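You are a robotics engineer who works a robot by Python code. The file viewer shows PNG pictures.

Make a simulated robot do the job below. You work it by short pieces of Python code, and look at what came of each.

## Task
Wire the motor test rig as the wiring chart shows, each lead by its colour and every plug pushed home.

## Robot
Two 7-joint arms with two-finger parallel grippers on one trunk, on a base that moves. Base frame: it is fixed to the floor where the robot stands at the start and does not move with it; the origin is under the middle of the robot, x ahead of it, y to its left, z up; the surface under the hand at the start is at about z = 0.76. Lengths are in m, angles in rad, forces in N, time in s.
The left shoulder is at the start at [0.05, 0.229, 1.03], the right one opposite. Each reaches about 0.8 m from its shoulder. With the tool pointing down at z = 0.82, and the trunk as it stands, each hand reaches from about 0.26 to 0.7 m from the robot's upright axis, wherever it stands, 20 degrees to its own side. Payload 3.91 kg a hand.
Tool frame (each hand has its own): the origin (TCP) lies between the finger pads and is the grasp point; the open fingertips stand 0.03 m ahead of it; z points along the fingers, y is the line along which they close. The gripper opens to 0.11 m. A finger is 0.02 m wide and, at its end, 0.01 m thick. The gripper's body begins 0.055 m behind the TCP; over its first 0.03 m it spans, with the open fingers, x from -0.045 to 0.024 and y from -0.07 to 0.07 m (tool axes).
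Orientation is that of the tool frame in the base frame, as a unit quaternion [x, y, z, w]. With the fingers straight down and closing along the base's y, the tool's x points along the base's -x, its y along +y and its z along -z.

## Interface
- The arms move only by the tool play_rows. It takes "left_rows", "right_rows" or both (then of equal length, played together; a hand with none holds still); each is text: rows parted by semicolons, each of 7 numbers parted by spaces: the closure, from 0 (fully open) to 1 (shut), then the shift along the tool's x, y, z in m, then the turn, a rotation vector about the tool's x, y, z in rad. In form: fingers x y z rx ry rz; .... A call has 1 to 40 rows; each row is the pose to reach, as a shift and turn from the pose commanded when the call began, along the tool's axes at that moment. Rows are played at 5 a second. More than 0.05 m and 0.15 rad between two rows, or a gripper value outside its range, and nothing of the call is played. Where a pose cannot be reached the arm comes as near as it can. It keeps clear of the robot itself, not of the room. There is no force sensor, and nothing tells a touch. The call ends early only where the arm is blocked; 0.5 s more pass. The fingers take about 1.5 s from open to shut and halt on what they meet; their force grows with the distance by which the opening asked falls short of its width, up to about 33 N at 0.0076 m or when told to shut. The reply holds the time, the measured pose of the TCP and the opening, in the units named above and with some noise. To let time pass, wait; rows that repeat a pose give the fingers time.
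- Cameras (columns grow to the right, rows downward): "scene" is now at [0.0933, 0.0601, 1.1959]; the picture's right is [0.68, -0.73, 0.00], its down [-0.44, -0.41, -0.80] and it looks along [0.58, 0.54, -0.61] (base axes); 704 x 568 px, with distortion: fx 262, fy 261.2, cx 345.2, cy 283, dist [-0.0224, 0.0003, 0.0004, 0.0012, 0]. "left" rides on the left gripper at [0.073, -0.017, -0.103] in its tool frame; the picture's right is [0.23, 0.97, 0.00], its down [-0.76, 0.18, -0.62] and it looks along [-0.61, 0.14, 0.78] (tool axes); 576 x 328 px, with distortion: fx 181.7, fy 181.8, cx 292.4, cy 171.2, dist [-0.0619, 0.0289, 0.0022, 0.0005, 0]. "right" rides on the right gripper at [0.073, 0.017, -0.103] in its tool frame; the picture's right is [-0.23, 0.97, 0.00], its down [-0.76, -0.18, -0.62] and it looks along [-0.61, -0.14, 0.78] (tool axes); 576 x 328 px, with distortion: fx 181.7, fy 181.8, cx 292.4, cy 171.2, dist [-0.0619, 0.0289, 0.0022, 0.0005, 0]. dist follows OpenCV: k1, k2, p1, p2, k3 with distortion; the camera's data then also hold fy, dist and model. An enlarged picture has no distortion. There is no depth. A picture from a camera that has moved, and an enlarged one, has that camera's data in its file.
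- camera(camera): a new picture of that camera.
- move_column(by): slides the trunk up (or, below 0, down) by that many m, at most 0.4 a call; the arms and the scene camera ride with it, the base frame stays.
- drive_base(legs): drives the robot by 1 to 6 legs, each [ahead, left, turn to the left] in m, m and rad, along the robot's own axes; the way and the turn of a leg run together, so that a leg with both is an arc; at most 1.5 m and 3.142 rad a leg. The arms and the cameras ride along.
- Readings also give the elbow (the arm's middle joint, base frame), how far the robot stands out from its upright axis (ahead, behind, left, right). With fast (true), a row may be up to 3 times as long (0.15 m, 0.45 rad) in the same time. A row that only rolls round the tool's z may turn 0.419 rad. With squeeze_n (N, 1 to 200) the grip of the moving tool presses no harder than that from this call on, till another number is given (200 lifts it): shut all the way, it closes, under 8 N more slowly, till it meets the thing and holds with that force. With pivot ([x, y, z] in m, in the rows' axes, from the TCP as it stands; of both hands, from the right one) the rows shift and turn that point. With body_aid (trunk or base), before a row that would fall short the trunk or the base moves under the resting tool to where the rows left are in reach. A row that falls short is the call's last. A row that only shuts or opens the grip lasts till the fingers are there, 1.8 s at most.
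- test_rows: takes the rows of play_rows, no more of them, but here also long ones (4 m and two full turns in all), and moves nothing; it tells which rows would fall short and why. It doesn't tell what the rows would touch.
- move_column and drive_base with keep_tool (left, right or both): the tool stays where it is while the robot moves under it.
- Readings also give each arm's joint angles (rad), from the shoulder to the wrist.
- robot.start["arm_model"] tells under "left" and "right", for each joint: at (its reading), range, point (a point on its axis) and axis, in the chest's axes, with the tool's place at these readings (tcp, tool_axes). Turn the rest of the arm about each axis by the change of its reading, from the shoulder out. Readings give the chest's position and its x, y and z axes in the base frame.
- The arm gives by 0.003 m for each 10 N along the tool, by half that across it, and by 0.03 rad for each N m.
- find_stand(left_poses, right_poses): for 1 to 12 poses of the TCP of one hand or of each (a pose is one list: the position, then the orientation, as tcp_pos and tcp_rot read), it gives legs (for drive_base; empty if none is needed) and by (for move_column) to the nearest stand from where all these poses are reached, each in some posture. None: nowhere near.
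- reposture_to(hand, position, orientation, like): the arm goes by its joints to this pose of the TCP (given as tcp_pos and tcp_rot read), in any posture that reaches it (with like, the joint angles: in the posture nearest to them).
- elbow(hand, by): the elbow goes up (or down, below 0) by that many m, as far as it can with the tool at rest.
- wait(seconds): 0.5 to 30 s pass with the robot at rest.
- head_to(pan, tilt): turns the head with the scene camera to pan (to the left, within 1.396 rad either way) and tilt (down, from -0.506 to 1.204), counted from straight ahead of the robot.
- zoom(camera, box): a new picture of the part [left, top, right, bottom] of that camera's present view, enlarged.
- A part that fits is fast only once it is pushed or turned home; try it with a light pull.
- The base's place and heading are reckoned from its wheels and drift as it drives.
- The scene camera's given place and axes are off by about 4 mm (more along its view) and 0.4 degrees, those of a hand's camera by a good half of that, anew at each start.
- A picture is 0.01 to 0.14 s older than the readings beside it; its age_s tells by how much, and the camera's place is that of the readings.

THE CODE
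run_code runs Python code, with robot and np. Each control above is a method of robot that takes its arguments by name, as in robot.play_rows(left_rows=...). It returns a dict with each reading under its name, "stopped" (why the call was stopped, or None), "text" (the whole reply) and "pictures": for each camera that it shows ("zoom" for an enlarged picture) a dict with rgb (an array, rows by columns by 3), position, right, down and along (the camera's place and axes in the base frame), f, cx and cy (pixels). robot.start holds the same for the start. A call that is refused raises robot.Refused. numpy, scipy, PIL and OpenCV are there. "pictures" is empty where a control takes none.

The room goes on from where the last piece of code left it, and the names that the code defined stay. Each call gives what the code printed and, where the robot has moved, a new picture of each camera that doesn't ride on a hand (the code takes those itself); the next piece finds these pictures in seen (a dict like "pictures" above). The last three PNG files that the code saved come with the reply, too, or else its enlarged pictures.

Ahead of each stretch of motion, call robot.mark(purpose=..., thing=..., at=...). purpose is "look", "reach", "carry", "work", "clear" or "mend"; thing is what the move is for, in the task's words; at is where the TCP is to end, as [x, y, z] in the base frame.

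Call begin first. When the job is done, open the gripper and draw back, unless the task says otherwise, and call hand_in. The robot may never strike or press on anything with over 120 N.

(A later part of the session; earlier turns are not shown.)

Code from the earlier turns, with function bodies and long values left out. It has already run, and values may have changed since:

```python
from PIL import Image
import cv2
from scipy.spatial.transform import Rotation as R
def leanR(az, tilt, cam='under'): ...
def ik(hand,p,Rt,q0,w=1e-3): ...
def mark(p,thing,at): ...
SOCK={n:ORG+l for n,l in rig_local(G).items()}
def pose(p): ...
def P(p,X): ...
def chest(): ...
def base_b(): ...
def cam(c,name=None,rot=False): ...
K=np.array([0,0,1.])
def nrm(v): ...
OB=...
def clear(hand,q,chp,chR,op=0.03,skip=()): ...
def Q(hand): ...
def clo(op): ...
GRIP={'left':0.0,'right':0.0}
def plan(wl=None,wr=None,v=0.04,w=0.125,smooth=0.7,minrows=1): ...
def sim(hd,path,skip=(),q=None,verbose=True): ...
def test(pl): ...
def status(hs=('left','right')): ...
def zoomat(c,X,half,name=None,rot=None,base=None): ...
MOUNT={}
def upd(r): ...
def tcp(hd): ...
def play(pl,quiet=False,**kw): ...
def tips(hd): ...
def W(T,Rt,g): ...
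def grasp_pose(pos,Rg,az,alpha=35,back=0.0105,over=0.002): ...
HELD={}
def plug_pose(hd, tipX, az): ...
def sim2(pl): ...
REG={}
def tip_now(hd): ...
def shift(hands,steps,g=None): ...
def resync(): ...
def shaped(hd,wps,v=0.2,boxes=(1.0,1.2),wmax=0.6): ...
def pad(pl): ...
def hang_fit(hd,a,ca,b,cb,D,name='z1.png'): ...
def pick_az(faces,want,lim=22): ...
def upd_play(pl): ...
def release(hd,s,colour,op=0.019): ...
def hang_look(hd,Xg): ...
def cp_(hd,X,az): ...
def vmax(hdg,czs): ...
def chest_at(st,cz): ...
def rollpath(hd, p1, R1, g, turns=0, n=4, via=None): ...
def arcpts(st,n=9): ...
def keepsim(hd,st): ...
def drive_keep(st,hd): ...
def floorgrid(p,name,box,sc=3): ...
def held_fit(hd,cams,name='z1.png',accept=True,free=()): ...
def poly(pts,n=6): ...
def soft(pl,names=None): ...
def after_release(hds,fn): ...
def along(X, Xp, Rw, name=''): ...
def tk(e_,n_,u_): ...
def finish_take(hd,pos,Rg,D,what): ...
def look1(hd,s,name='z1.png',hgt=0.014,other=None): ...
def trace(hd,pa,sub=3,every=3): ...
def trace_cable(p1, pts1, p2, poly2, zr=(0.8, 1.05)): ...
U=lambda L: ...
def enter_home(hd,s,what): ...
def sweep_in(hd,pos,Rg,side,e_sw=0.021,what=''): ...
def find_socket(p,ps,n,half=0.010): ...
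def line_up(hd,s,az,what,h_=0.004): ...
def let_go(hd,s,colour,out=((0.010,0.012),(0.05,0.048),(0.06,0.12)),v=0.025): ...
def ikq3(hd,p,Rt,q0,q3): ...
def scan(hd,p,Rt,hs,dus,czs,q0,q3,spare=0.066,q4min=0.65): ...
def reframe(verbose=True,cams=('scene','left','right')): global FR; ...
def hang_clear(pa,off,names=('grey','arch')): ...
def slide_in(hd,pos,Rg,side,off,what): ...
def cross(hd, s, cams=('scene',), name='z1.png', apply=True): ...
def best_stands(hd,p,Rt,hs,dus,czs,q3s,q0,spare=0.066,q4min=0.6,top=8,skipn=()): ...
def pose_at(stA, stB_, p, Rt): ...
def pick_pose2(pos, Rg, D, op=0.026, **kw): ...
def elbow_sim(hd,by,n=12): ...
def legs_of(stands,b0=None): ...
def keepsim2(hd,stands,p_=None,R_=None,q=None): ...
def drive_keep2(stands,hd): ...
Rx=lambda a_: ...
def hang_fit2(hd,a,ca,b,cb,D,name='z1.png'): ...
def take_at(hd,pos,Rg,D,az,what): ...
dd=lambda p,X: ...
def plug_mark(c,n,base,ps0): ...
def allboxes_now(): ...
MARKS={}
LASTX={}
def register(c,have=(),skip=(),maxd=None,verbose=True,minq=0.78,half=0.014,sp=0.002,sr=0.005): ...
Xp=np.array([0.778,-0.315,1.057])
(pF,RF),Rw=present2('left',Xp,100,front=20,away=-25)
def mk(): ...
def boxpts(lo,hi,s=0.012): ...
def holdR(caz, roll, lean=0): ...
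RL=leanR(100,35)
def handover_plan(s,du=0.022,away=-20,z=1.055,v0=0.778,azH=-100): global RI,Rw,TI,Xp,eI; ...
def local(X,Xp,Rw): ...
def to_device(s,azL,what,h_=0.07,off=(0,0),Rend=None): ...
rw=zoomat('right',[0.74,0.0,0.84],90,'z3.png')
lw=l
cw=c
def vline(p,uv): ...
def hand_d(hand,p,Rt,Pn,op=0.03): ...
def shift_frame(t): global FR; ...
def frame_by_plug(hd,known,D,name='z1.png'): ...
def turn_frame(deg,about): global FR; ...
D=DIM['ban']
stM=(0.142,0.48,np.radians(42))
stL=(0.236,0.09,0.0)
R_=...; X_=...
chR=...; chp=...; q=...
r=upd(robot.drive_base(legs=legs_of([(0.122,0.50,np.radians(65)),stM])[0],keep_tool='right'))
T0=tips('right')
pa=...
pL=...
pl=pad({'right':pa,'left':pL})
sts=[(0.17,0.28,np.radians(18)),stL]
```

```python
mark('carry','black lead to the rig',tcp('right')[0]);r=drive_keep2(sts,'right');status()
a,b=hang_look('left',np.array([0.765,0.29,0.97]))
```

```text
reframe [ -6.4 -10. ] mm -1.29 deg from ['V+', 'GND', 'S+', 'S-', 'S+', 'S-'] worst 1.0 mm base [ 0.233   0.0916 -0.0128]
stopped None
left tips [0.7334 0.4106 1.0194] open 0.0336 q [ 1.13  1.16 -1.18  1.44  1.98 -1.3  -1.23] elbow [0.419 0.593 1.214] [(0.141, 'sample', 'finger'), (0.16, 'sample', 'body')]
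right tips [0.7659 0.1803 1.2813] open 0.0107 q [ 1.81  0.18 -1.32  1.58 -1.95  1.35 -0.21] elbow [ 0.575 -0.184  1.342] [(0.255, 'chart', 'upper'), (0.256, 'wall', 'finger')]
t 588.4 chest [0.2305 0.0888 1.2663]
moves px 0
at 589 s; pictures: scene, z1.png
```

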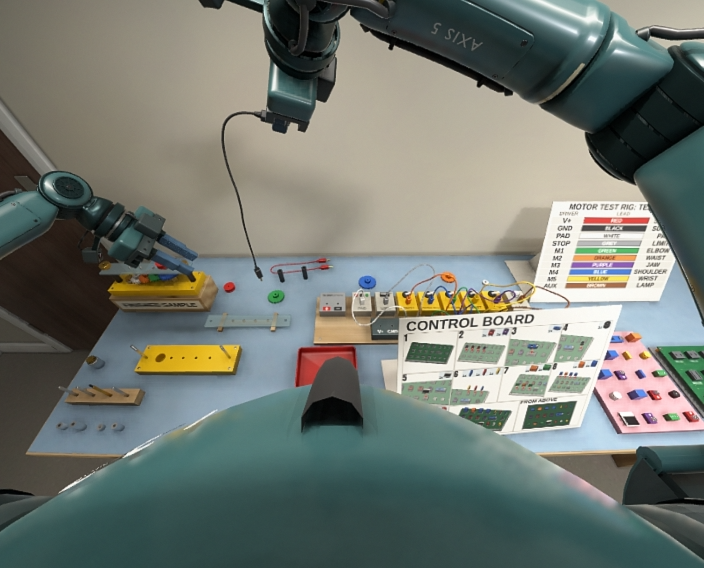

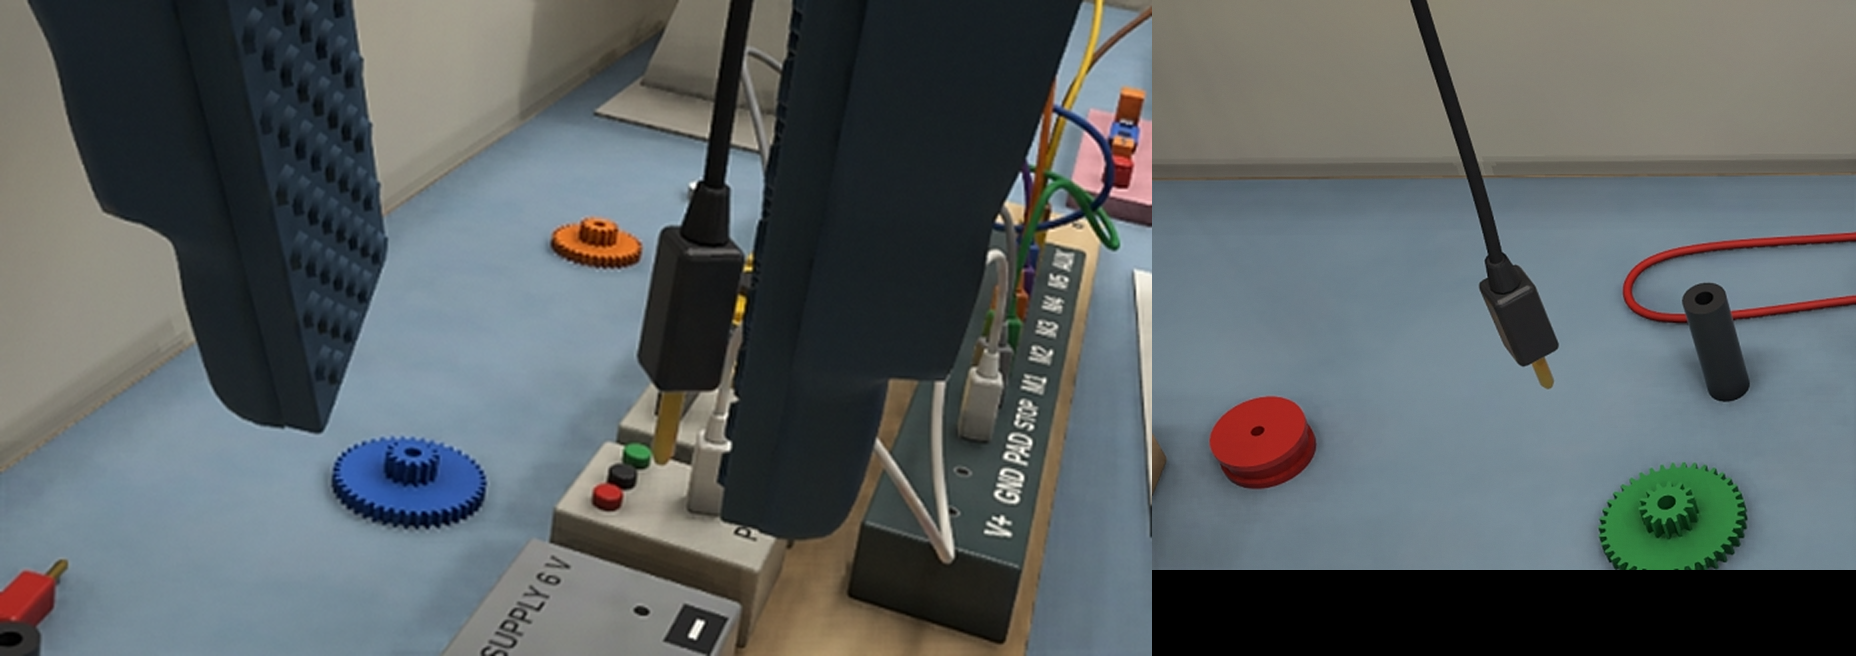

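```python
pos,Rg,fa=hang_fit('left',a,U([(662,464),(714,187)]),b,[(1550-1152,388),(1497-1152,258)],D)
az=pick_az(fa,100,15);print(az)
chp,chR=chest();T,Rt=grasp_pose(pos,Rg,az,35,0.0115,0.002);q,e=ik('left',chR.T@(T-0.03*Rt[:,2]-chp),chR.T@Rt,Q('left'));print(q.round(2),round(e,4),clear('left',q,chp,chR)[:2])
if e<0.001 and clear('left',q,chp,chR)[0][0]>0.04: print(take_at('left',pos,Rg,D,az,'black lead'))
status()
```

```text
hanging [0.7489 0.2811 0.9615] axis [ 0.029 -0.015 -0.999] faces at 36 support 0.83 ray gap mm 1.1
115.0
[ 1.04  1.01 -1.24  1.71  1.61 -0.92 -0.59] 0.0 [(0.165, 'post1', 'cam'), (0.18, 'post1', 'finger')]
left 8 rows; ikerr 0.0000 q end [ 1.07  1.02 -1.28  1.71  1.62 -0.9  -0.59] elbow [0.447 0.569 1.186] [((0.143, 0), ('sample', 'finger')), ((0.159, 0), ('sample', 'body')), ((0.165, 7), ('post1', 'cam')), ((0.168, 3), ('post1', 'finger'))]
hands apart (0.189, 7, 'left', 'wrist') grip distance [0.35 0.34 0.34 0.33 0.32 0.32 0.33 0.33] max 0.352
test: every row is in reach
left end err mm [0.2 0.3 1.2] cam [-1.3 -1.6  1.3] deg [ 0.07 -0.05  0.25]
expected [ 8.2 -0.  38.3] seen [ 9.6  1.2 36.8] alpha 34.4 support 0.83
left held: front [ 8.99  0.36 37.75] alpha 35.0 side 0.2 support 0.77 open 0.0108
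True
left tips [0.7499 0.2798 0.9721] open 0.0108 q [ 1.08  1.01 -1.28  1.71  1.61 -0.9  -0.57] elbow [0.449 0.571 1.187] [(0.167, 'post1', 'cam'), (0.183, 'sample', 'body')]
right tips [0.7659 0.1803 1.2813] open 0.0107 q [ 1.81  0.18 -1.32  1.58 -1.95  1.35 -0.21] elbow [ 0.575 -0.184  1.342] [(0.255, 'chart', 'upper'), (0.257, 'wall', 'finger')]
t 591.5 chest [0.2304 0.0886 1.2663]
at 592 s; pictures: scene, z1.png, z2.png, z3.png
```

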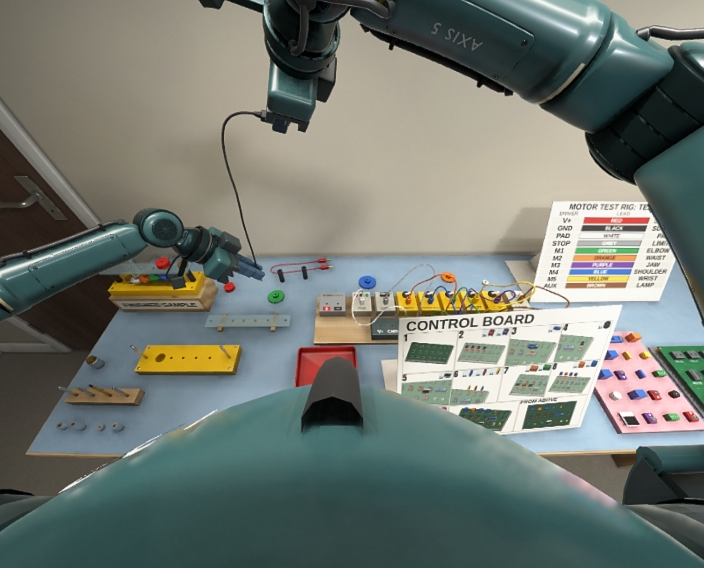

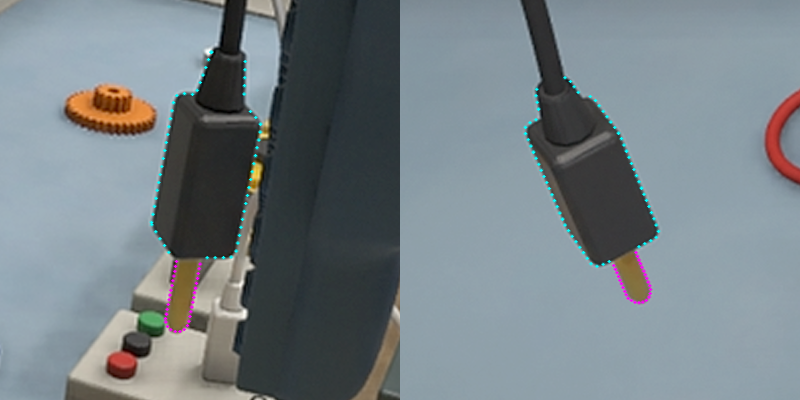

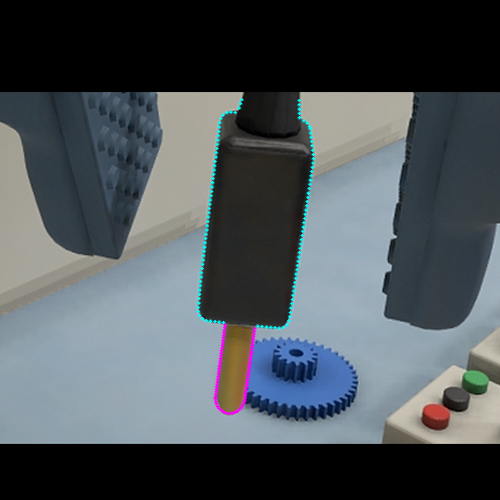

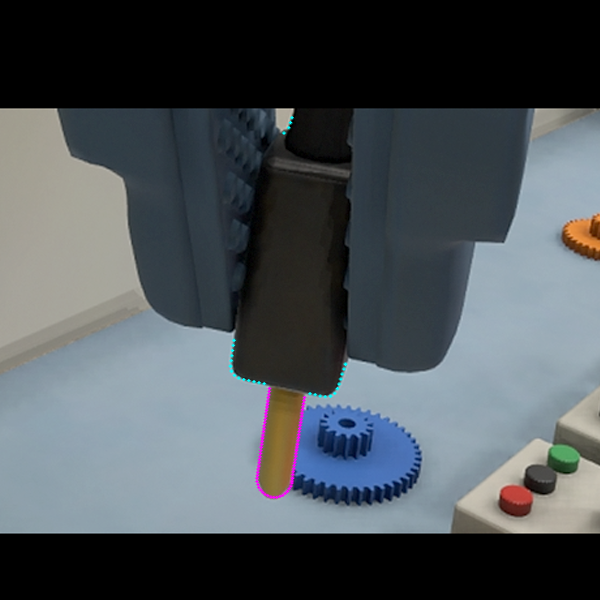

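```python
wc=[(316,245),(312,212),(298,207),(272,235),(255,290),(253,350),(272,398),(315,419),(360,408),(400,370),(445,330),(495,311),(545,318),(563,350),(565,380)]
wl_=U([(568,460),(572,420),(583,412),(620,455),(660,510),(673,527),(670,480),(672,420),(690,378),(695,400)])
X=trace_cable(cw,wc,lw,wl_,zr=(0.80,0.92));print(X.round(3))
X2=trace_cable(cw,wc,rw,U([(497,445),(520,485),(580,510),(640,495),(675,450),(678,390),(655,330),(620,295),(613,260)]),zr=(0.80,0.92));print(X2.round(3))
```

```text
[[ 0.788  0.035  0.834  0.527]
 [ 0.786  0.037  0.862  0.085]
 [ 0.78   0.044  0.874  0.756]
 [ 0.781  0.056  0.851  0.637]
 [ 0.721  0.062  0.891  0.956]
 [ 0.722  0.064  0.845  0.378]
 [ 0.709  0.056  0.826  0.283]
 [ 0.709  0.036  0.808  0.26 ]
 [ 0.712  0.016  0.812  0.366]
 [ 0.72  -0.002  0.831  0.778]
 [ 0.726 -0.021  0.855  0.173]
 [ 0.722 -0.04   0.874  0.199]
 [ 0.721 -0.062  0.871  0.205]
 [ 0.715 -0.071  0.855  0.247]
 [ 0.727 -0.079  0.812  0.132]]
[[ 0.787  0.035  0.835  0.531]
 [ 0.751  0.038  0.905  0.672]
 [ 0.771  0.044  0.884  0.476]
 [ 0.767  0.056  0.869  0.631]
 [ 0.784  0.065  0.803  0.566]
 [ 0.724  0.064  0.841  0.487]
 [ 0.711  0.056  0.822  0.685]
 [ 0.707  0.036  0.811  0.78 ]
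 [ 0.713  0.016  0.811  0.424]
 [ 0.72  -0.002  0.831  0.343]
 [ 0.723 -0.02   0.858  0.34 ]
 [ 0.721 -0.04   0.875 15.612]
 [ 0.714 -0.06   0.881 43.865]
 [ 0.706 -0.068  0.869 61.125]
 [ 0.7   -0.07   0.854 68.975]]
at 592 s; pictures: none, as the robot has not moved
```

```python
S=SOCK['GND'];azL=100
pL,RLp=plug_pose('left',S+[-0.012,0.075,0.105],azL)
RH=leanR(-100,52,'top');pH=W([0.765,-0.075,1.125],RH,1)[0]
wr=rollpath('right',pH,RH,1,turns=0,via=[np.array([0.745,0.10,1.275]),np.array([0.745,0.02,1.24]),np.array([0.75,-0.05,1.19])])
R0=tcp('left')[1];Rm=R.from_matrix([R0,RLp]).mean().as_matrix()
wl=[W([0.74,0.24,0.985],Rm,1),W([0.725,0.175,0.985],Rm,1),W([0.71,0.10,0.965],RLp,1),(pL,RLp,1)]
pl=plan(wl=wl,wr=wr,v=0.035,w=0.13);qs=sim2(pl);test(pl);soft(pl,['arch'])
mark('carry','black lead to GND',pL);play(pl);status()
oL=held_fit('left',['scene','right'],accept=False)
l=cam('left','z2.png',True);c=zoomat('scene',[0.75,0.0,0.98],80,'z3.png')
```

```text
roll 30
left 12 rows; ikerr 0.0000 q end [ 1.11  0.43 -1.44  1.6   1.31 -0.92 -0.28] elbow [0.546 0.424 1.139] [((0.068, 11), ('chart', 'body')), ((0.106, 11), ('chart', 'finger')), ((0.116, 11), ('chart', 'wrist')), ((0.129, 11), ('driver', 'finger'))]
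right 12 rows; ikerr 0.0000 q end [ 1.18  0.89 -1.01  1.52 -1.13  1.22 -0.93] elbow [ 0.47  -0.374  1.197] [((0.134, 11), ('chart', 'elb')), ((0.149, 11), ('chart', 'fore')), ((0.15, 11), ('chart', 'body')), ((0.161, 11), ('chart', 'upper'))]
hands apart (0.152, 11, 'left', 'body') grip distance [0.32 0.31 0.3  0.29 0.29 0.28 0.27 0.26 0.25 0.24 0.24 0.23] max 0.323
test: every row is in reach
left arch (0.152, 11, 'finger') end (0.152, 11, 'finger')
right arch (0.144, 11, 'finger') end (0.144, 11, 'finger')
left end err mm [-0.4 -1.   0.4] cam [ 0.  -0.8  0.3] deg [-0.14  0.05 -0.01]
right end err mm [ 1.1 -0.6  0. ] cam [-1.1 -1.9  1. ] deg [-0.38 -0.23 -0.12]
left tips [0.6992 0.0301 0.9335] open 0.0108 q [ 1.11  0.42 -1.44  1.6   1.31 -0.92 -0.27] elbow [0.548 0.423 1.142] [(0.066, 'chart', 'body'), (0.105, 'chart', 'finger')]
right tips [ 0.765 -0.075  1.125] open 0.0107 q [ 1.18  0.89 -1.    1.52 -1.13  1.22 -0.93] elbow [ 0.47  -0.373  1.195] [(0.135, 'chart', 'elb'), (0.15, 'chart', 'fore')]
t 594.4 chest [0.2303 0.0887 1.2667]
left reg shift mm [-1.2 -1.   0. ] deg [-0.09  0.08  0.11] V+(0.93,0.2px) GND(0.94,0.2px)
scene reg shift mm [ 0.  -0.1 -0.1] deg [-0.03  0.01  0.04] V+(0.94,0.1px) GND(0.94,0.1px)
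right reg shift mm [ 0.7 -0.2 -1.6] deg [-0.19 -0.1   0.06] GND(0.93,0.1px) S+(0.95,0.1px) S-(0.95,0.1px)
left in tool [ 9.01  0.41 37.14] was [ 8.99  0.36 37.75] alpha 34.2 axis [ 0.007 -0.016 -1.   ] support [0.58, 0.5]
at 594 s; pictures: scene, z1.png, z2.png, z3.png
```

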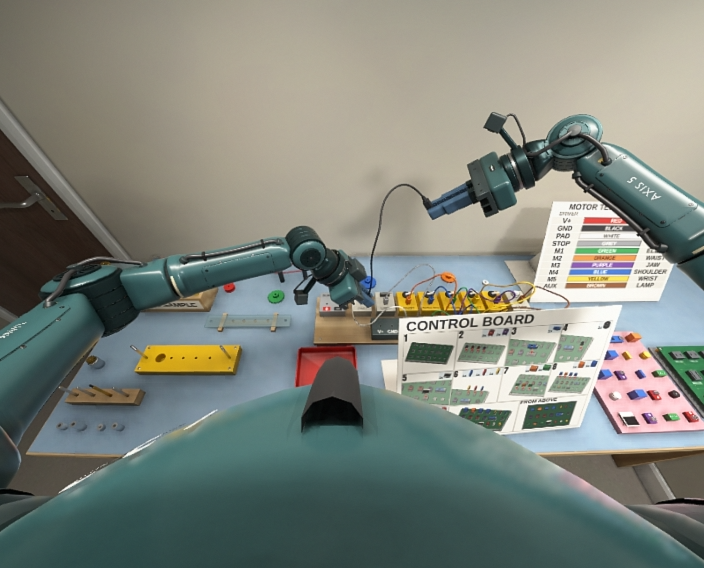

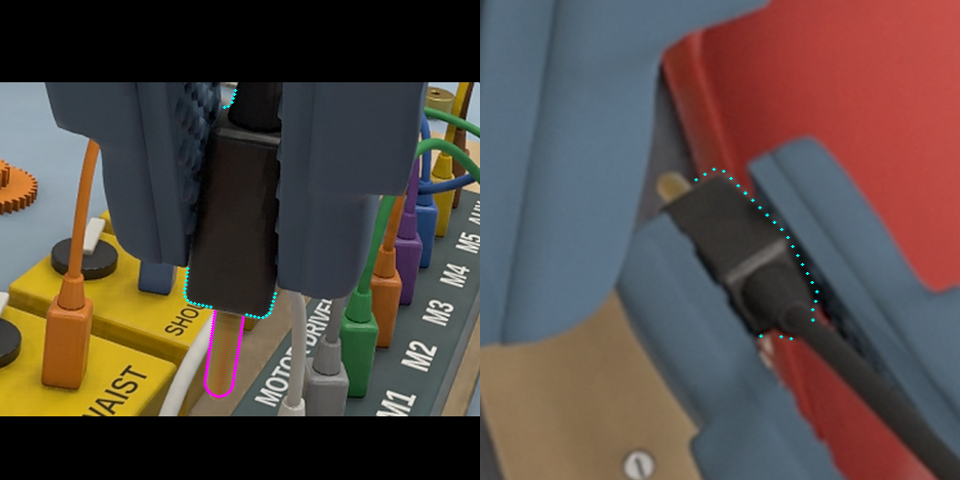

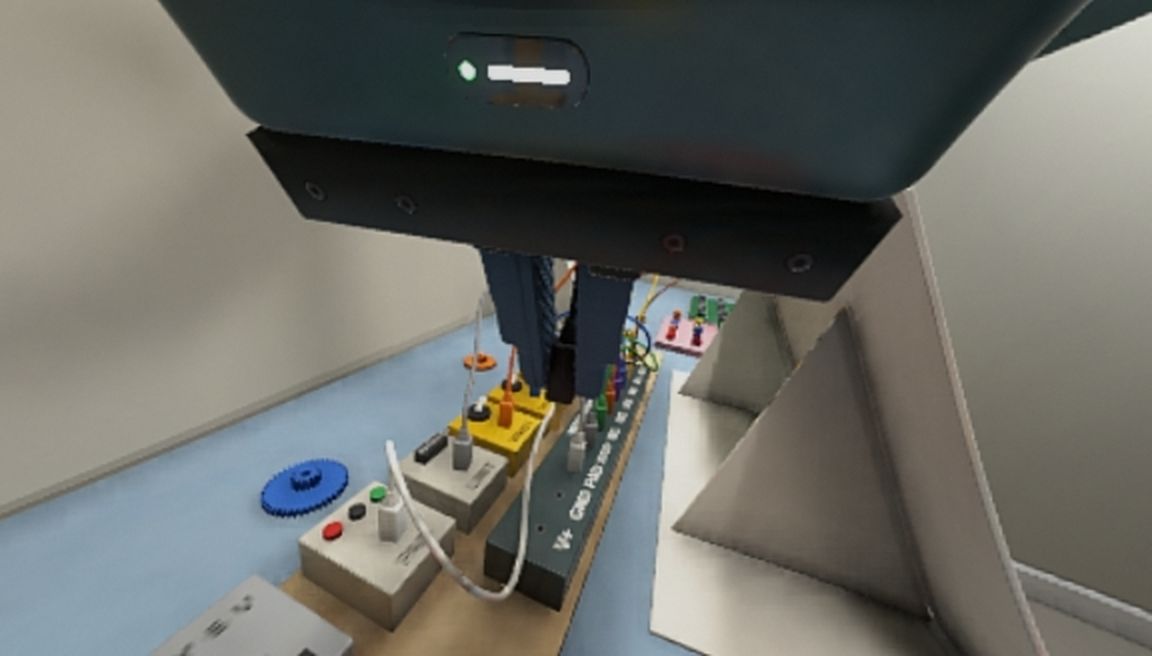

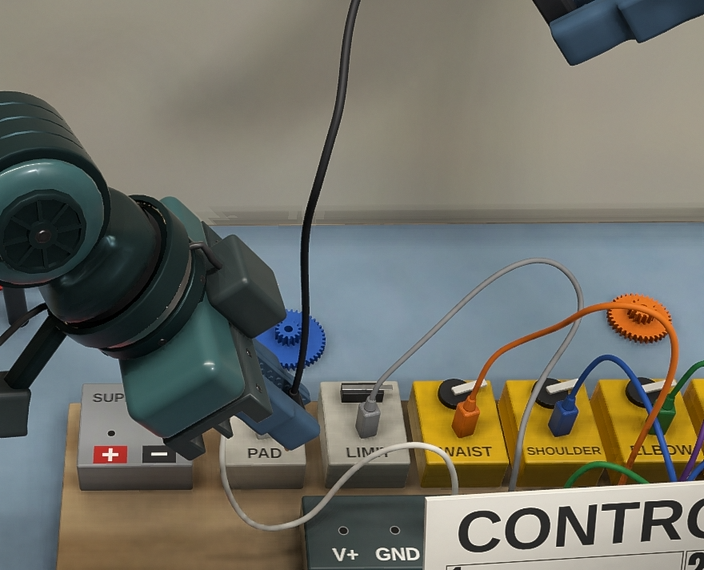

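```python
HELD['left'].update(pos=(oL[1]+HELD['left']['pos'])/2);OTHER='scene'
wl=[cp_('left',S+[-0.022,0.04,0.06],azL),cp_('left',S+[-0.024,0.010,0.016],azL),cp_('left',S+[-0.014,0.003,0.010],azL),cp_('left',S+[0,0,0.009],azL)]
wr=[W([0.765,-0.085,1.105],RH,1),W([0.765,-0.09,1.09],RH,1),W([0.765,-0.093,1.086],RH,1),W([0.765,-0.095,1.084],RH,1)]
pl=plan(wl=wl,wr=wr,v=0.018,smooth=0.3);sim2(pl);sim('left',pl['left']+[cp_('left',S-K*0.017,azL)]);test(pl)
mark('carry','black lead to GND',wl[-1][0]);play(pl)
MARKS['left']=['LIMIT','WAIST'];LASTX.pop('left',None);register('left')
e=look1('left','GND',hgt=0.02);l=cam('left','z2.png',True);c=zoomat('scene',[0.73,0.0,0.86],60,'z3.png')
```

```text
left 10 rows; ikerr 0.0000 q end [ 0.98  0.12 -1.5   1.16  1.28 -0.77 -0.44] elbow [0.542 0.33  1.096] [((0.031, 8), ('driver', 'finger')), ((0.046, 5), ('chart', 'body')), ((0.046, 9), ('devices', 'finger')), ((0.068, 6), ('chart', 'wrist'))]
right 10 rows; ikerr 0.0000 q end [ 1.09  0.91 -1.01  1.48 -1.12  1.19 -1.04] elbow [ 0.459 -0.379  1.183] [((0.115, 8), ('chart', 'elb')), ((0.12, 8), ('chart', 'body')), ((0.127, 8), ('chart', 'fore')), ((0.154, 8), ('chart', 'finger'))]
hands apart (0.133, 9, 'left', 'wrist') grip distance [0.23 0.24 0.24 0.25 0.25 0.26 0.26 0.26 0.26 0.26] max 0.264
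left 11 rows; ikerr 0.0000 q end [ 0.94  0.09 -1.5   1.07  1.3  -0.73 -0.51] elbow [0.536 0.321 1.085] [((0.005, 10), ('driver', 'finger')), ((0.034, 10), ('devices', 'finger')), ((0.046, 5), ('chart', 'body')), ((0.065, 10), ('tray', 'cam'))]
test: every row is in reach
left end err mm [ 0.7  0.1 -0.6] cam [ 0.1 -0.4 -0.9] deg [-0.3   0.17  0.08]
right end err mm [ 0.6 -0.4  1.5] cam [-0.7 -0.4  0.9] deg [-0.52 -0.19 -0.12]
left reg shift mm [-0.6 -1.1  0. ] deg [0.12 0.01 0.21] V+(0.85,0.2px) GND(0.87,0.2px) LIMIT(0.65,1.6px) WAIST(0.85,1.4px)
left GND tip-socket mm [1.04 0.95 7.36] axis [ 0.005  0.005 -1.   ] by ['V+', 'LIMIT', 'WAIST']
at 597 s; pictures: scene, z1.png, z2.png, z3.png
```

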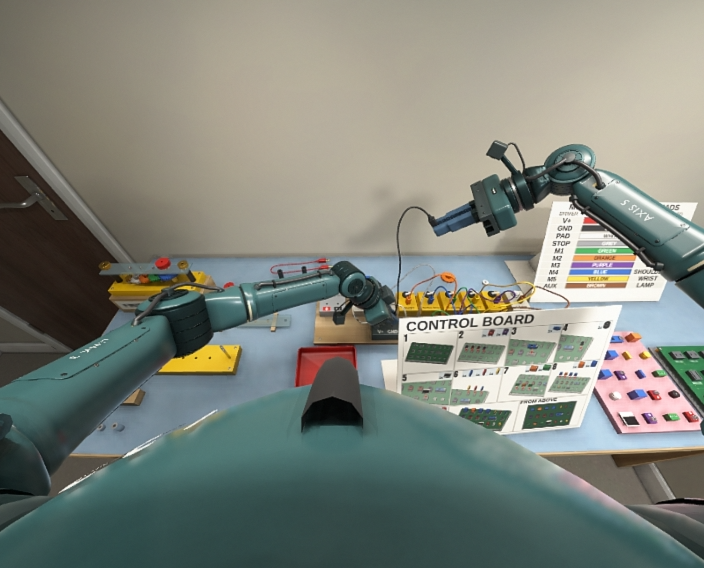

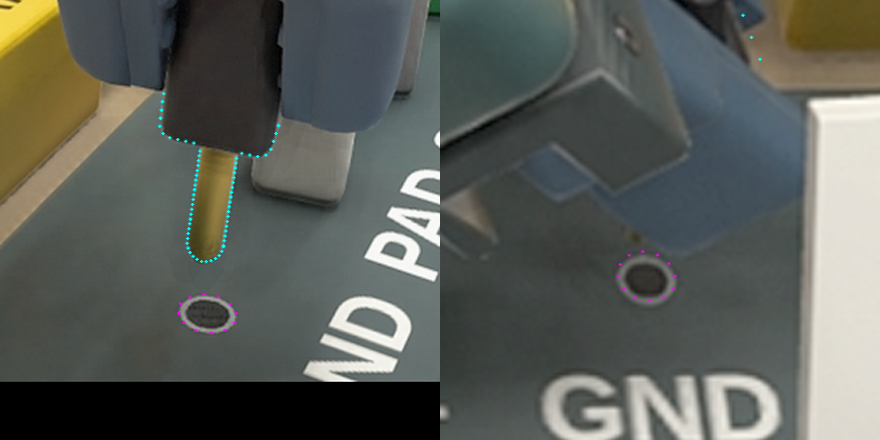

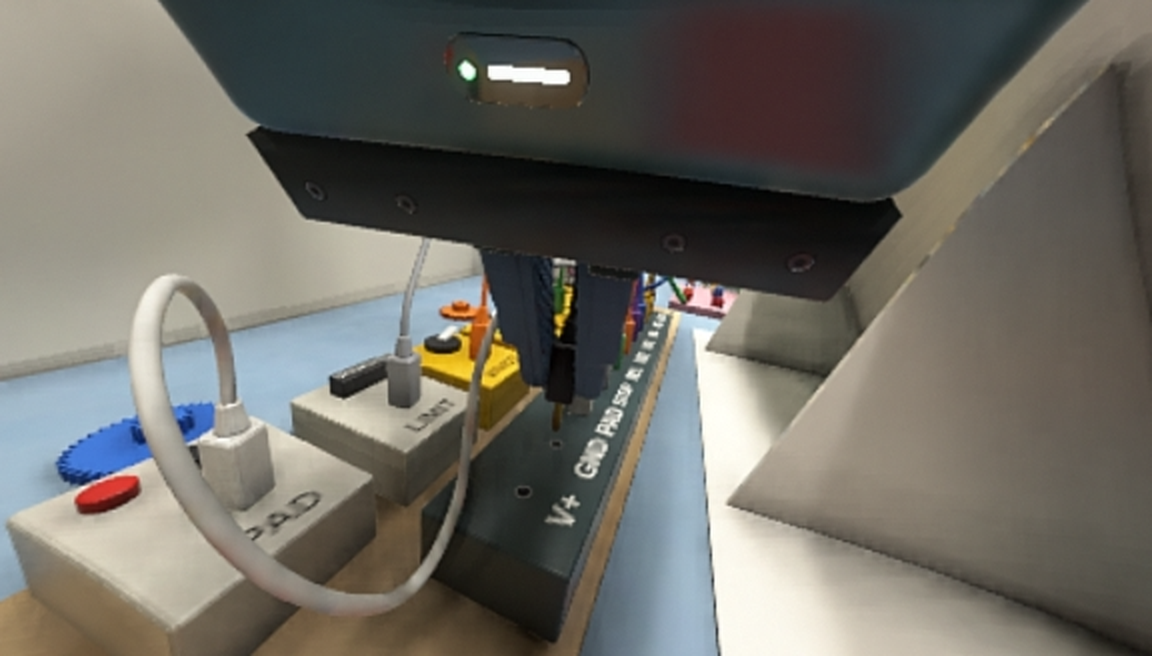

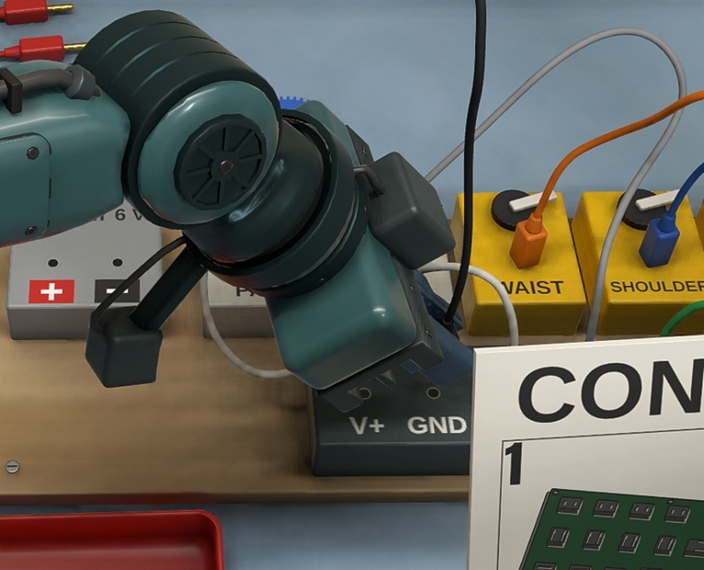

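```python
register('left');t_,ax=tip_now('left');print(((t_-S)*1000).round(2))
g=zoomat('scene',S+K*0.006,58);register('scene',have=[g]);q0=P(g,S+K*0.006);sc=14;M=np.array([[sc,0,300-sc*q0[0]],[0,sc,300-sc*q0[1]]])
im=cv2.warpAffine(g['rgb'],M,(600,600),flags=cv2.INTER_CUBIC);im=(255*np.clip(im/255.*2.2,0,1)**0.8).astype(np.uint8)
vd=nrm(t_-pose(REG['left'])[0])
for k,col in((-0.002,(255,0,0)),(-0.001,(255,160,0)),(0,(0,255,0)),(0.001,(0,200,255))):
    q=M@np.r_[P(g,t_+K*0.002+vd*k),1];cv2.circle(im,(int(q[0]),int(q[1])),int(0.002*g['f']/np.linalg.norm(t_-pose(g)[0])*sc),col,1)
q=M@np.r_[P(g,S),1];cv2.drawMarker(im,(int(q[0]),int(q[1])),(255,0,255),cv2.MARKER_CROSS,20,1)
Image.fromarray(im).save('z1.png')
```

```text
left reg shift mm [-0.6 -1.1  0.1] deg [0.13 0.01 0.21] V+(0.85,0.2px) GND(0.87,0.2px) LIMIT(0.64,1.7px) WAIST(0.83,1.4px)
[1.15 0.8  7.31]
scene reg shift mm [-0.1 -0.  -0.1] deg [-0.    0.03 -0.02] S+(0.94,0.0px) S-(0.95,0.0px)
at 597 s; pictures: z1.png
```

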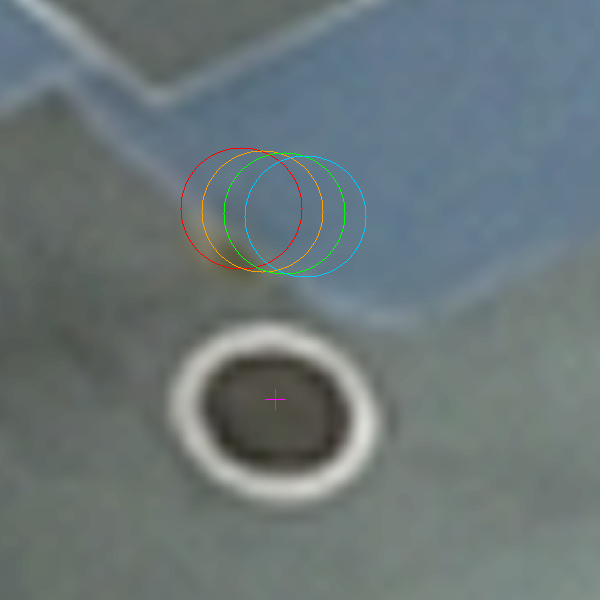

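```python
vd=nrm(HELD['left']['pos']+HELD['left']['R'][:,2]*0.012-MOUNT['left'][0]);HELD['left']['pos']=HELD['left']['pos']-0.0014*vd
e=line_up('left','GND',azL,'black lead')
if np.linalg.norm(e[:2])<0.0016 and 0.002<e[2]<0.006: print(enter_home('left','GND','black lead'))
status(['left'])
```

```text
left GND tip-socket mm [-0.63  0.46  4.45] axis [ 0.004  0.006 -1.   ] by ['V+', 'LIMIT', 'WAIST']
with the socket itself [-0.5   0.19  4.29]
left GND tip-socket mm [-0.31  0.53 -4.76] axis [ 0.006  0.002 -1.   ] by ['V+', 'LIMIT', 'WAIST']
left give mm [-0.3  0.1  8.1]
left GND tip-socket mm [  0.11   0.09 -16.49] axis [ 0.007 -0.003 -1.   ] by ['V+', 'LIMIT', 'WAIST']
left give mm [-0.4 -0.  -0.4]
left GND tip-socket mm [ -0.23   0.54 -16.17] axis [ 0.004  0.003 -1.   ] by ['V+', 'LIMIT', 'WAIST']
pressed depth 16.49, after the pull 16.17, pin 16.7
-0.0005338787080004306
left tips [ 0.7121 -0.0451  0.8132] open 0.0108 q [ 0.94  0.08 -1.5   1.06  1.31 -0.73 -0.51] elbow [0.536 0.32  1.084] [(0.006, 'driver', 'finger'), (0.033, 'devices', 'finger')]
t 601.3 chest [0.2317 0.0904 1.267 ]
at 601 s; pictures: scene, z1.png, z2.png, z3.png
```

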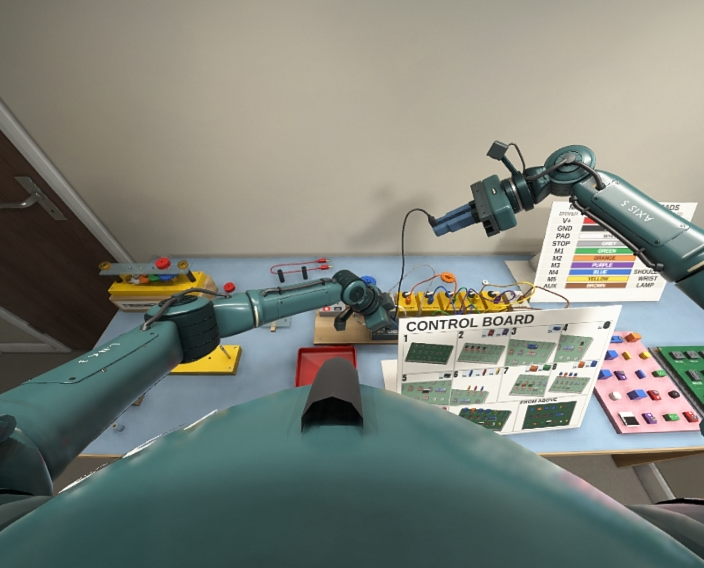

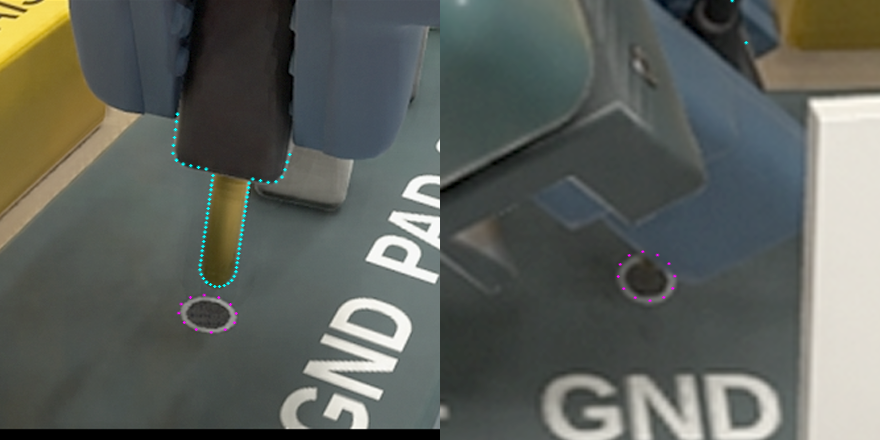

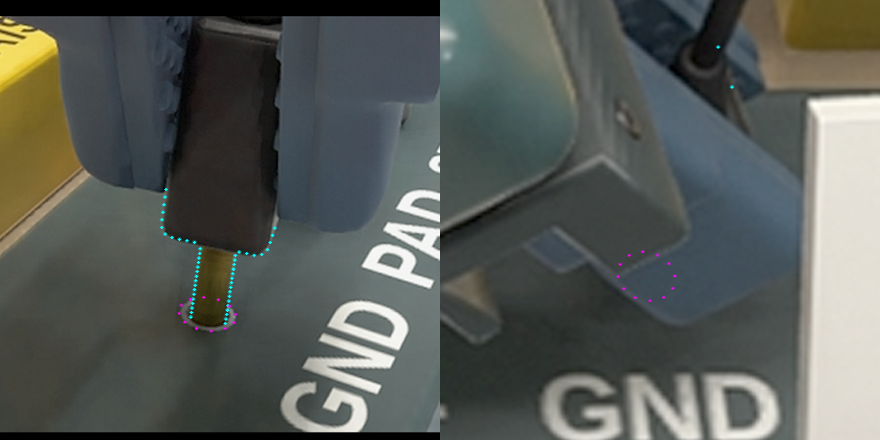

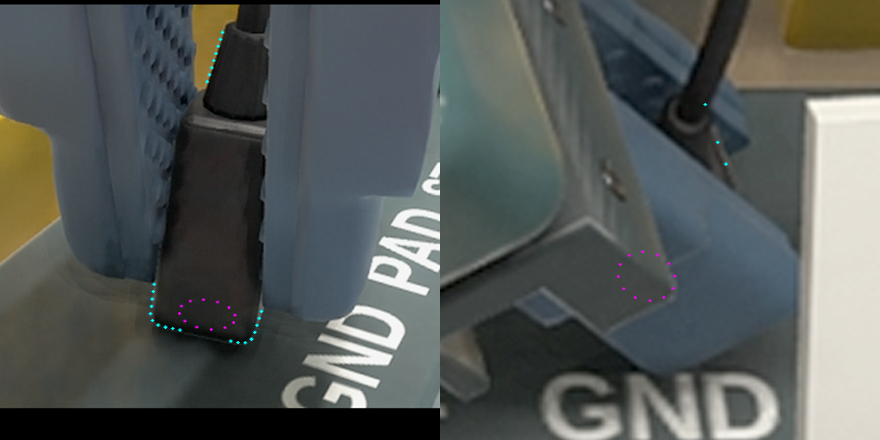

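```python
upd_play(shift(['left'],[K*0.0013]));e2=look1('left','GND','z1.png')
```

```text
left give mm [-0.3 -0.1 -1.7]
left GND tip-socket mm [ -0.21   0.5  -16.2 ] axis [ 0.004  0.004 -1.   ] by ['V+', 'LIMIT', 'WAIST']
at 602 s; pictures: scene, z1.png
```

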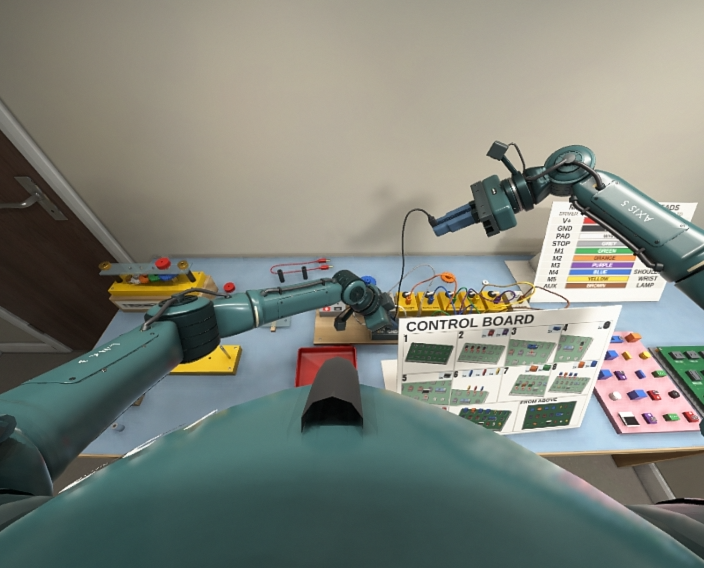

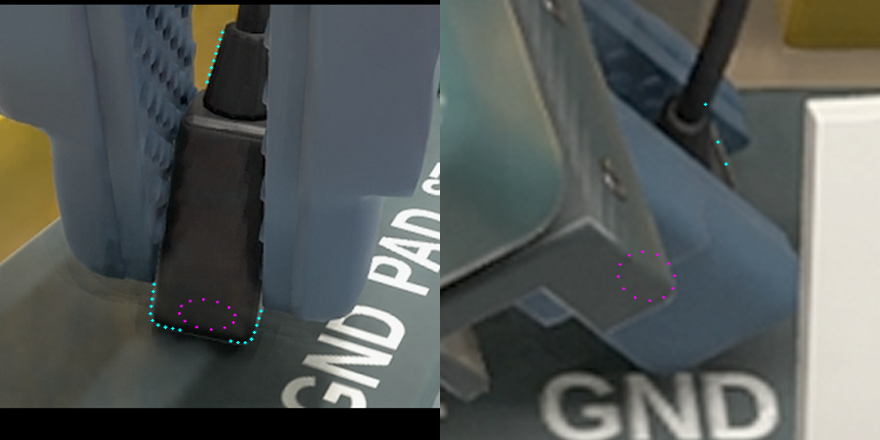

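```python
pl=handover_plan('GND',away=-25,z=1.058)
```

```text
left 15 rows; ikerr 0.0000 q end [ 1.07  0.41 -1.03  1.22  1.91 -1.05 -1.48] elbow [0.547 0.423 1.136] [((0.016, 0), ('driver', 'finger')), ((0.035, 0), ('devices', 'finger')), ((0.066, 1), ('chart', 'body')), ((0.071, 0), ('knobs', 'finger'))]
right 15 rows; ikerr 0.0000 q end [ 0.84  0.81 -0.92  1.57 -1.11  0.81 -1.41] elbow [ 0.451 -0.356  1.127] [((0.059, 14), ('chart', 'elb')), ((0.06, 14), ('chart', 'fore')), ((0.094, 14), ('chart', 'body')), ((0.108, 14), ('chart', 'wrist'))]
hands apart (0.071, 14, 'left', 'finger') grip distance [0.27 0.26 0.24 0.22 0.21 0.2  0.18 0.17 0.16 0.15 0.14 0.12 0.11 0.1  0.1 ] max 0.274
test: every row is in reach
left arch (0.085, 0, 'finger') end (0.206, 14, 'finger')
right arch (0.057, 12, 'body') end (0.057, 14, 'body')
at 602 s; pictures: scene
```

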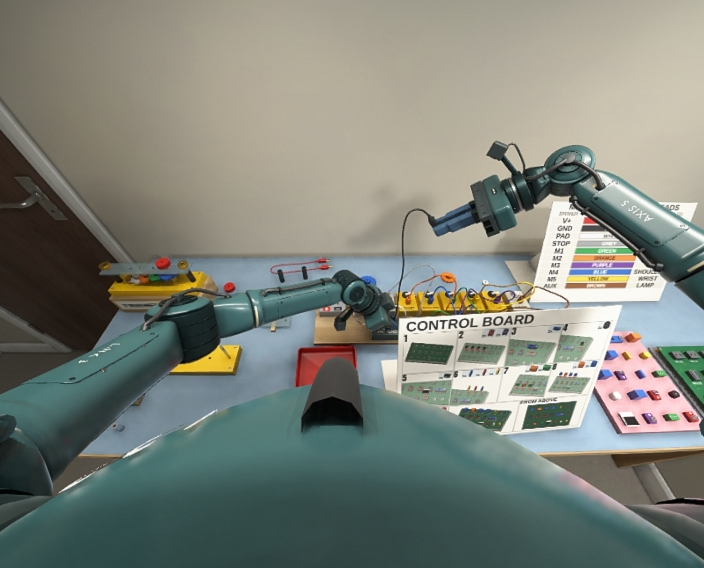

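```python
import linecache
print(Xp,Rw,HELD,GRIP,D)
status()
```

```text
[ 0.778 -0.02   1.058] [[-0.2942 -0.9254  0.2388]
 [-0.8782  0.1632 -0.4496]
 [ 0.3771 -0.342  -0.8607]] {'right': {'pos': array([0.0011, 0.0006, 0.0271]), 'R': array([[ 0.0028,  0.0179, -0.9998],
       [-0.0107,  0.9998,  0.0178],
       [ 0.9999,  0.0106,  0.003 ]]), 'D': {'wx': 0.0059, 'wy': 0.0059, 'Lb': 0.025, 'Lp': 0.0167, 'rp': 0.002, 'Lr': 0.009, 'r1': 0.0042, 'r2': 0.0028, 'rc': 0.0013}, 'pic': {'position': array([0.6295, 0.9914, 0.8963]), 'right': array([0.9807, 0.1566, 0.1168]), 'down': array([ 0.0569, -0.8008,  0.5962]), 'along': array([ 0.1868, -0.578 , -0.7943]), 'f': 1062.2, 'cx': 320.5, 'cy': 374.4, 'age_s': 0.029, 'rgb': array([[[ 94, 107, 115],
        [ 93, 105, 114],
        [ 93, 105, 113],
        ...,
        [ 28,  25,  23],
        [ 29,  26,  25],
        [ 31,  28,  27]],

       [[ 94, 107, 114],
        [ 94, 106, 114],
        [ 93, 106, 114],
        ...,
        [ 28,  26,  24],
        [ 29,  27,  25],
        [ 31,  29,  28]],

       [[ 93, 106, 112],
        [ 92, 105, 112],
        [ 94, 106, 114],
        ...,
        [ 30,  28,  25],
        [ 28,  27,  24],
        [ 30,  29,  26]],

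       ...,

       [[143, 161, 170],
        [143, 161, 170],
        [144, 161, 171],
        ...,
        [148, 165, 175],
        [148, 166, 176],
        [148, 165, 175]],

       [[143, 161, 171],
        [144, 161, 171],
        [143, 160, 170],
        ...,
        [147, 166, 175],
        [149, 166, 177],
        [152, 169, 180]],

       [[143, 161, 170],
        [143, 160, 170],
        [144, 161, 171],
        ...,
        [146, 164, 174],
        [150, 168, 177],
        [152, 169, 179]]], shape=(326, 576, 3), dtype=uint8), 'cam': 'right', 'fr': <Fr object at 0x7fd6382fccb0>, 'g': array([[[154.8503, 164.8893, 170.9384],
        [154.6643, 164.5885, 170.7654],
        [154.3775, 164.4144, 170.435 ],
        ...,
        [ 85.8686,  82.1216,  78.8701],
        [ 86.4976,  82.7659,  80.2781],
        [ 87.4967,  83.822 ,  81.7396]],

       [[154.7331, 164.8476, 170.564 ],
        [154.6222, 164.6324, 170.5463],
        [154.4168, 164.4691, 170.4368],
        ...,
        [ 86.018 ,  82.6608,  79.1108],
        [ 86.3741,  83.274 ,  80.2024],
        [ 87.1987,  84.2138,  81.4744]],

       [[154.382 , 164.6042, 169.9163],
        [154.4861, 164.5594, 170.1301],
        [154.5091, 164.3979, 170.3293],
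        ...,
        [ 86.1638,  83.5394,  79.2114],
        [ 85.8551,  83.5564,  79.5218],
        [ 86.2117,  84.1075,  80.186 ]],

       ...,

       [[191.4108, 202.912 , 208.6023],
        [191.495 , 202.8145, 208.642 ],
        [191.6696, 202.7216, 208.7727],
        ...,
        [194.175 , 205.2955, 211.3502],
        [194.7044, 205.7909, 212.0329],
        [194.9717, 205.9919, 212.2765]],

       [[191.5046, 202.9292, 208.9181],
        [191.5941, 202.853 , 208.9168],
        [191.6917, 202.809 , 208.9666],
        ...,
        [194.2778, 205.7646, 211.7239],
        [195.2493, 206.4319, 212.6335],
        [195.8806, 206.8555, 213.1809]],

       [[191.4876, 202.8605, 208.8963],
        [191.5815, 202.7871, 208.9132],
        [191.6749, 202.8149, 209.0035],
        ...,
        [194.2784, 205.8384, 211.7536],
        [195.4791, 206.7008, 212.7829],
        [196.2855, 207.2675, 213.4665]]], shape=(326, 576, 3), dtype=float32)}}, 'left': {'pos': array([0.0095, 0.0002, 0.0361]), 'R': array([[ 0.8187,  0.009 ,  0.5742],
       [-0.0135,  0.9999,  0.0035],
       [-0.5741, -0.0107,  0.8187]]), 'D': {'wx': 0.0059, 'wy': 0.0059, 'Lb': 0.025, 'Lp': 0.0167, 'rp': 0.002, 'Lr': 0.009, 'r1': 0.0042, 'r2': 0.0028, 'rc': 0.0013}, 'pic': {'position': array([0.4498, 0.6396, 1.0365]), 'right': array([ 0.4928,  0.8624, -0.1153]), 'down': array([ 0.2877, -0.0366,  0.957 ]), 'along': array([ 0.8211, -0.5049, -0.2661]), 'f': 1062.2, 'cx': 254.6, 'cy': 374.4, 'age_s': 0.05, 'rgb': array([[[131, 126, 113],
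        [130, 126, 112],
        [135, 131, 117],
        ...,
        [171,  57,  52],
        [171,  57,  52],
        [171,  55,  50]],

       [[134, 129, 115],
        [132, 128, 113],
        [138, 134, 120],
        ...,
        [173,  58,  54],
        [172,  55,  51],
        [169,  50,  46]],

       [[133, 128, 113],
        [131, 127, 112],
        [138, 134, 119],
        ...,
        [170,  51,  48],
        [167,  46,  42],
        [166,  44,  39]],

       ...,

       [[ 72,  82,  88],
        [ 73,  82,  89],
        [ 74,  85,  92],
        ...,
        [120, 115, 104],
        [120, 115, 104],
        [120, 115, 104]],

       [[ 76,  87,  94],
        [ 75,  86,  93],
        [ 74,  86,  92],
        ...,
        [120, 115, 106],
        [120, 115, 105],
        [119, 115, 104]],

       [[ 77,  88,  95],
        [ 76,  87,  93],
        [ 73,  84,  89],
        ...,
        [119, 114, 105],
        [119, 115, 105],
        [119, 115, 104]]], shape=(326, 576, 3), dtype=uint8), 'cam': 'left', 'fr': <Fr object at 0x7fd6382fd9c0>, 'g': array([[[183.7899, 180.6295, 170.4171],
        [184.2958, 181.3259, 171.0481],
        [185.7985, 182.8952, 172.9418],
        ...,
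        [208.8017, 119.3044, 114.5509],
        [209.2193, 118.76  , 113.8218],
        [208.9753, 117.4969, 112.4679]],

       [[184.1228, 180.9676, 170.4817],
        [184.6495, 181.6779, 171.1862],
        [186.2696, 183.2968, 173.2251],
        ...,
        [208.9815, 118.2337, 113.7994],
        [208.7827, 116.2699, 111.4906],
        [208.3579, 114.6114, 109.6098]],

       [[184.0923, 180.9127, 169.9308],
        [184.7053, 181.7081, 170.819 ],
        [186.3705, 183.3048, 172.9259],
        ...,
        [208.2004, 113.4364, 109.0628],
        [207.1581, 109.77  , 104.5904],
        [206.6416, 108.1194, 102.4198]],

       ...,

       [[140.413 , 148.3375, 152.9277],
        [139.6023, 147.8428, 152.7059],
        [138.5105, 147.6124, 152.7299],
        ...,
        [175.3573, 171.6891, 163.5546],
        [175.221 , 171.6249, 163.3282],
        [175.2325, 171.6579, 163.252 ]],

       [[138.758 , 148.1965, 153.8134],
        [138.364 , 147.9559, 153.4665],
        [137.6824, 147.6485, 152.8487],
        ...,
        [175.1841, 171.5519, 164.0215],
        [175.0246, 171.5496, 163.7175],
        [174.9214, 171.5815, 163.4794]],

       [[139.2869, 149.0126, 154.6441],
        [138.6856, 148.5306, 153.912 ],
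        [137.5561, 147.6324, 152.5611],
        ...,
        [174.9304, 171.4192, 164.0933],
        [174.8317, 171.4968, 163.8283],
        [174.74  , 171.5649, 163.559 ]]], shape=(326, 576, 3), dtype=float32)}}} {'left': 1.0, 'right': 1.0} {'wx': 0.0059, 'wy': 0.0059, 'Lb': 0.025, 'Lp': 0.0167, 'rp': 0.002, 'Lr': 0.009, 'r1': 0.0042, 'r2': 0.0028, 'rc': 0.0013}
left tips [ 0.7121 -0.0451  0.8145] open 0.0108 q [ 0.94  0.08 -1.5   1.06  1.3  -0.73 -0.51] elbow [0.536 0.32  1.084] [(0.006, 'driver', 'finger'), (0.034, 'devices', 'finger')]
right tips [ 0.765 -0.095  1.084] open 0.0107 q [ 1.09  0.92 -1.    1.48 -1.12  1.2  -1.05] elbow [ 0.456 -0.377  1.186] [(0.115, 'chart', 'elb'), (0.122, 'chart', 'body')]
t 601.6 chest [0.2319 0.0904 1.2671]
at 602 s; pictures: none, as the robot has not moved
```

```python
ks=sorted([k for k in linecache.cache if k.startswith('code') and k[4:].isdigit()],key=lambda k:int(k[4:]))
mark('clear','black lead plug in GND',[0.725,0.04,0.95]);release('left','GND','black');HELD.pop('left')
mark('reach','black lead, plug in the right hand',pl['left'][-1][0]);play(pl);status()
c=zoomat('scene',Xp-K*0.03,80,'z1.png');zl_=zoomat('left',Xp+np.array([-0.01,0.01,-0.01]),110,'z2.png');zr_=zoomat('right',Xp+np.array([-0.01,0.02,0.0]),110,'z3.png')
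```

```text
left end err mm [-0.2  0.4 -1.2] cam [ 0.7 -0.2  0.2] deg [ 0.22 -0.06  0.13]
right end err mm [ 0.7 -1.   1.3] cam [-0.3 -0.1  0.6] deg [-0.35 -0.08  0.1 ]
left tips [0.799  0.0607 1.0547] open 0.0257 q [ 1.08  0.41 -1.03  1.21  1.92 -1.05 -1.48] elbow [0.547 0.421 1.141] [(0.17, 'wall', 'body'), (0.188, 'wall', 'wrist')]
right tips [ 0.7786 -0.0179  1.0557] open 0.0107 q [ 0.86  0.82 -0.94  1.56 -1.1   0.81 -1.42] elbow [ 0.453 -0.357  1.13 ] [(0.06, 'chart', 'elb'), (0.062, 'chart', 'fore')]
t 606.0 chest [0.2315 0.0906 1.2669]
at 606 s; pictures: scene, z1.png, z2.png, z3.png
```

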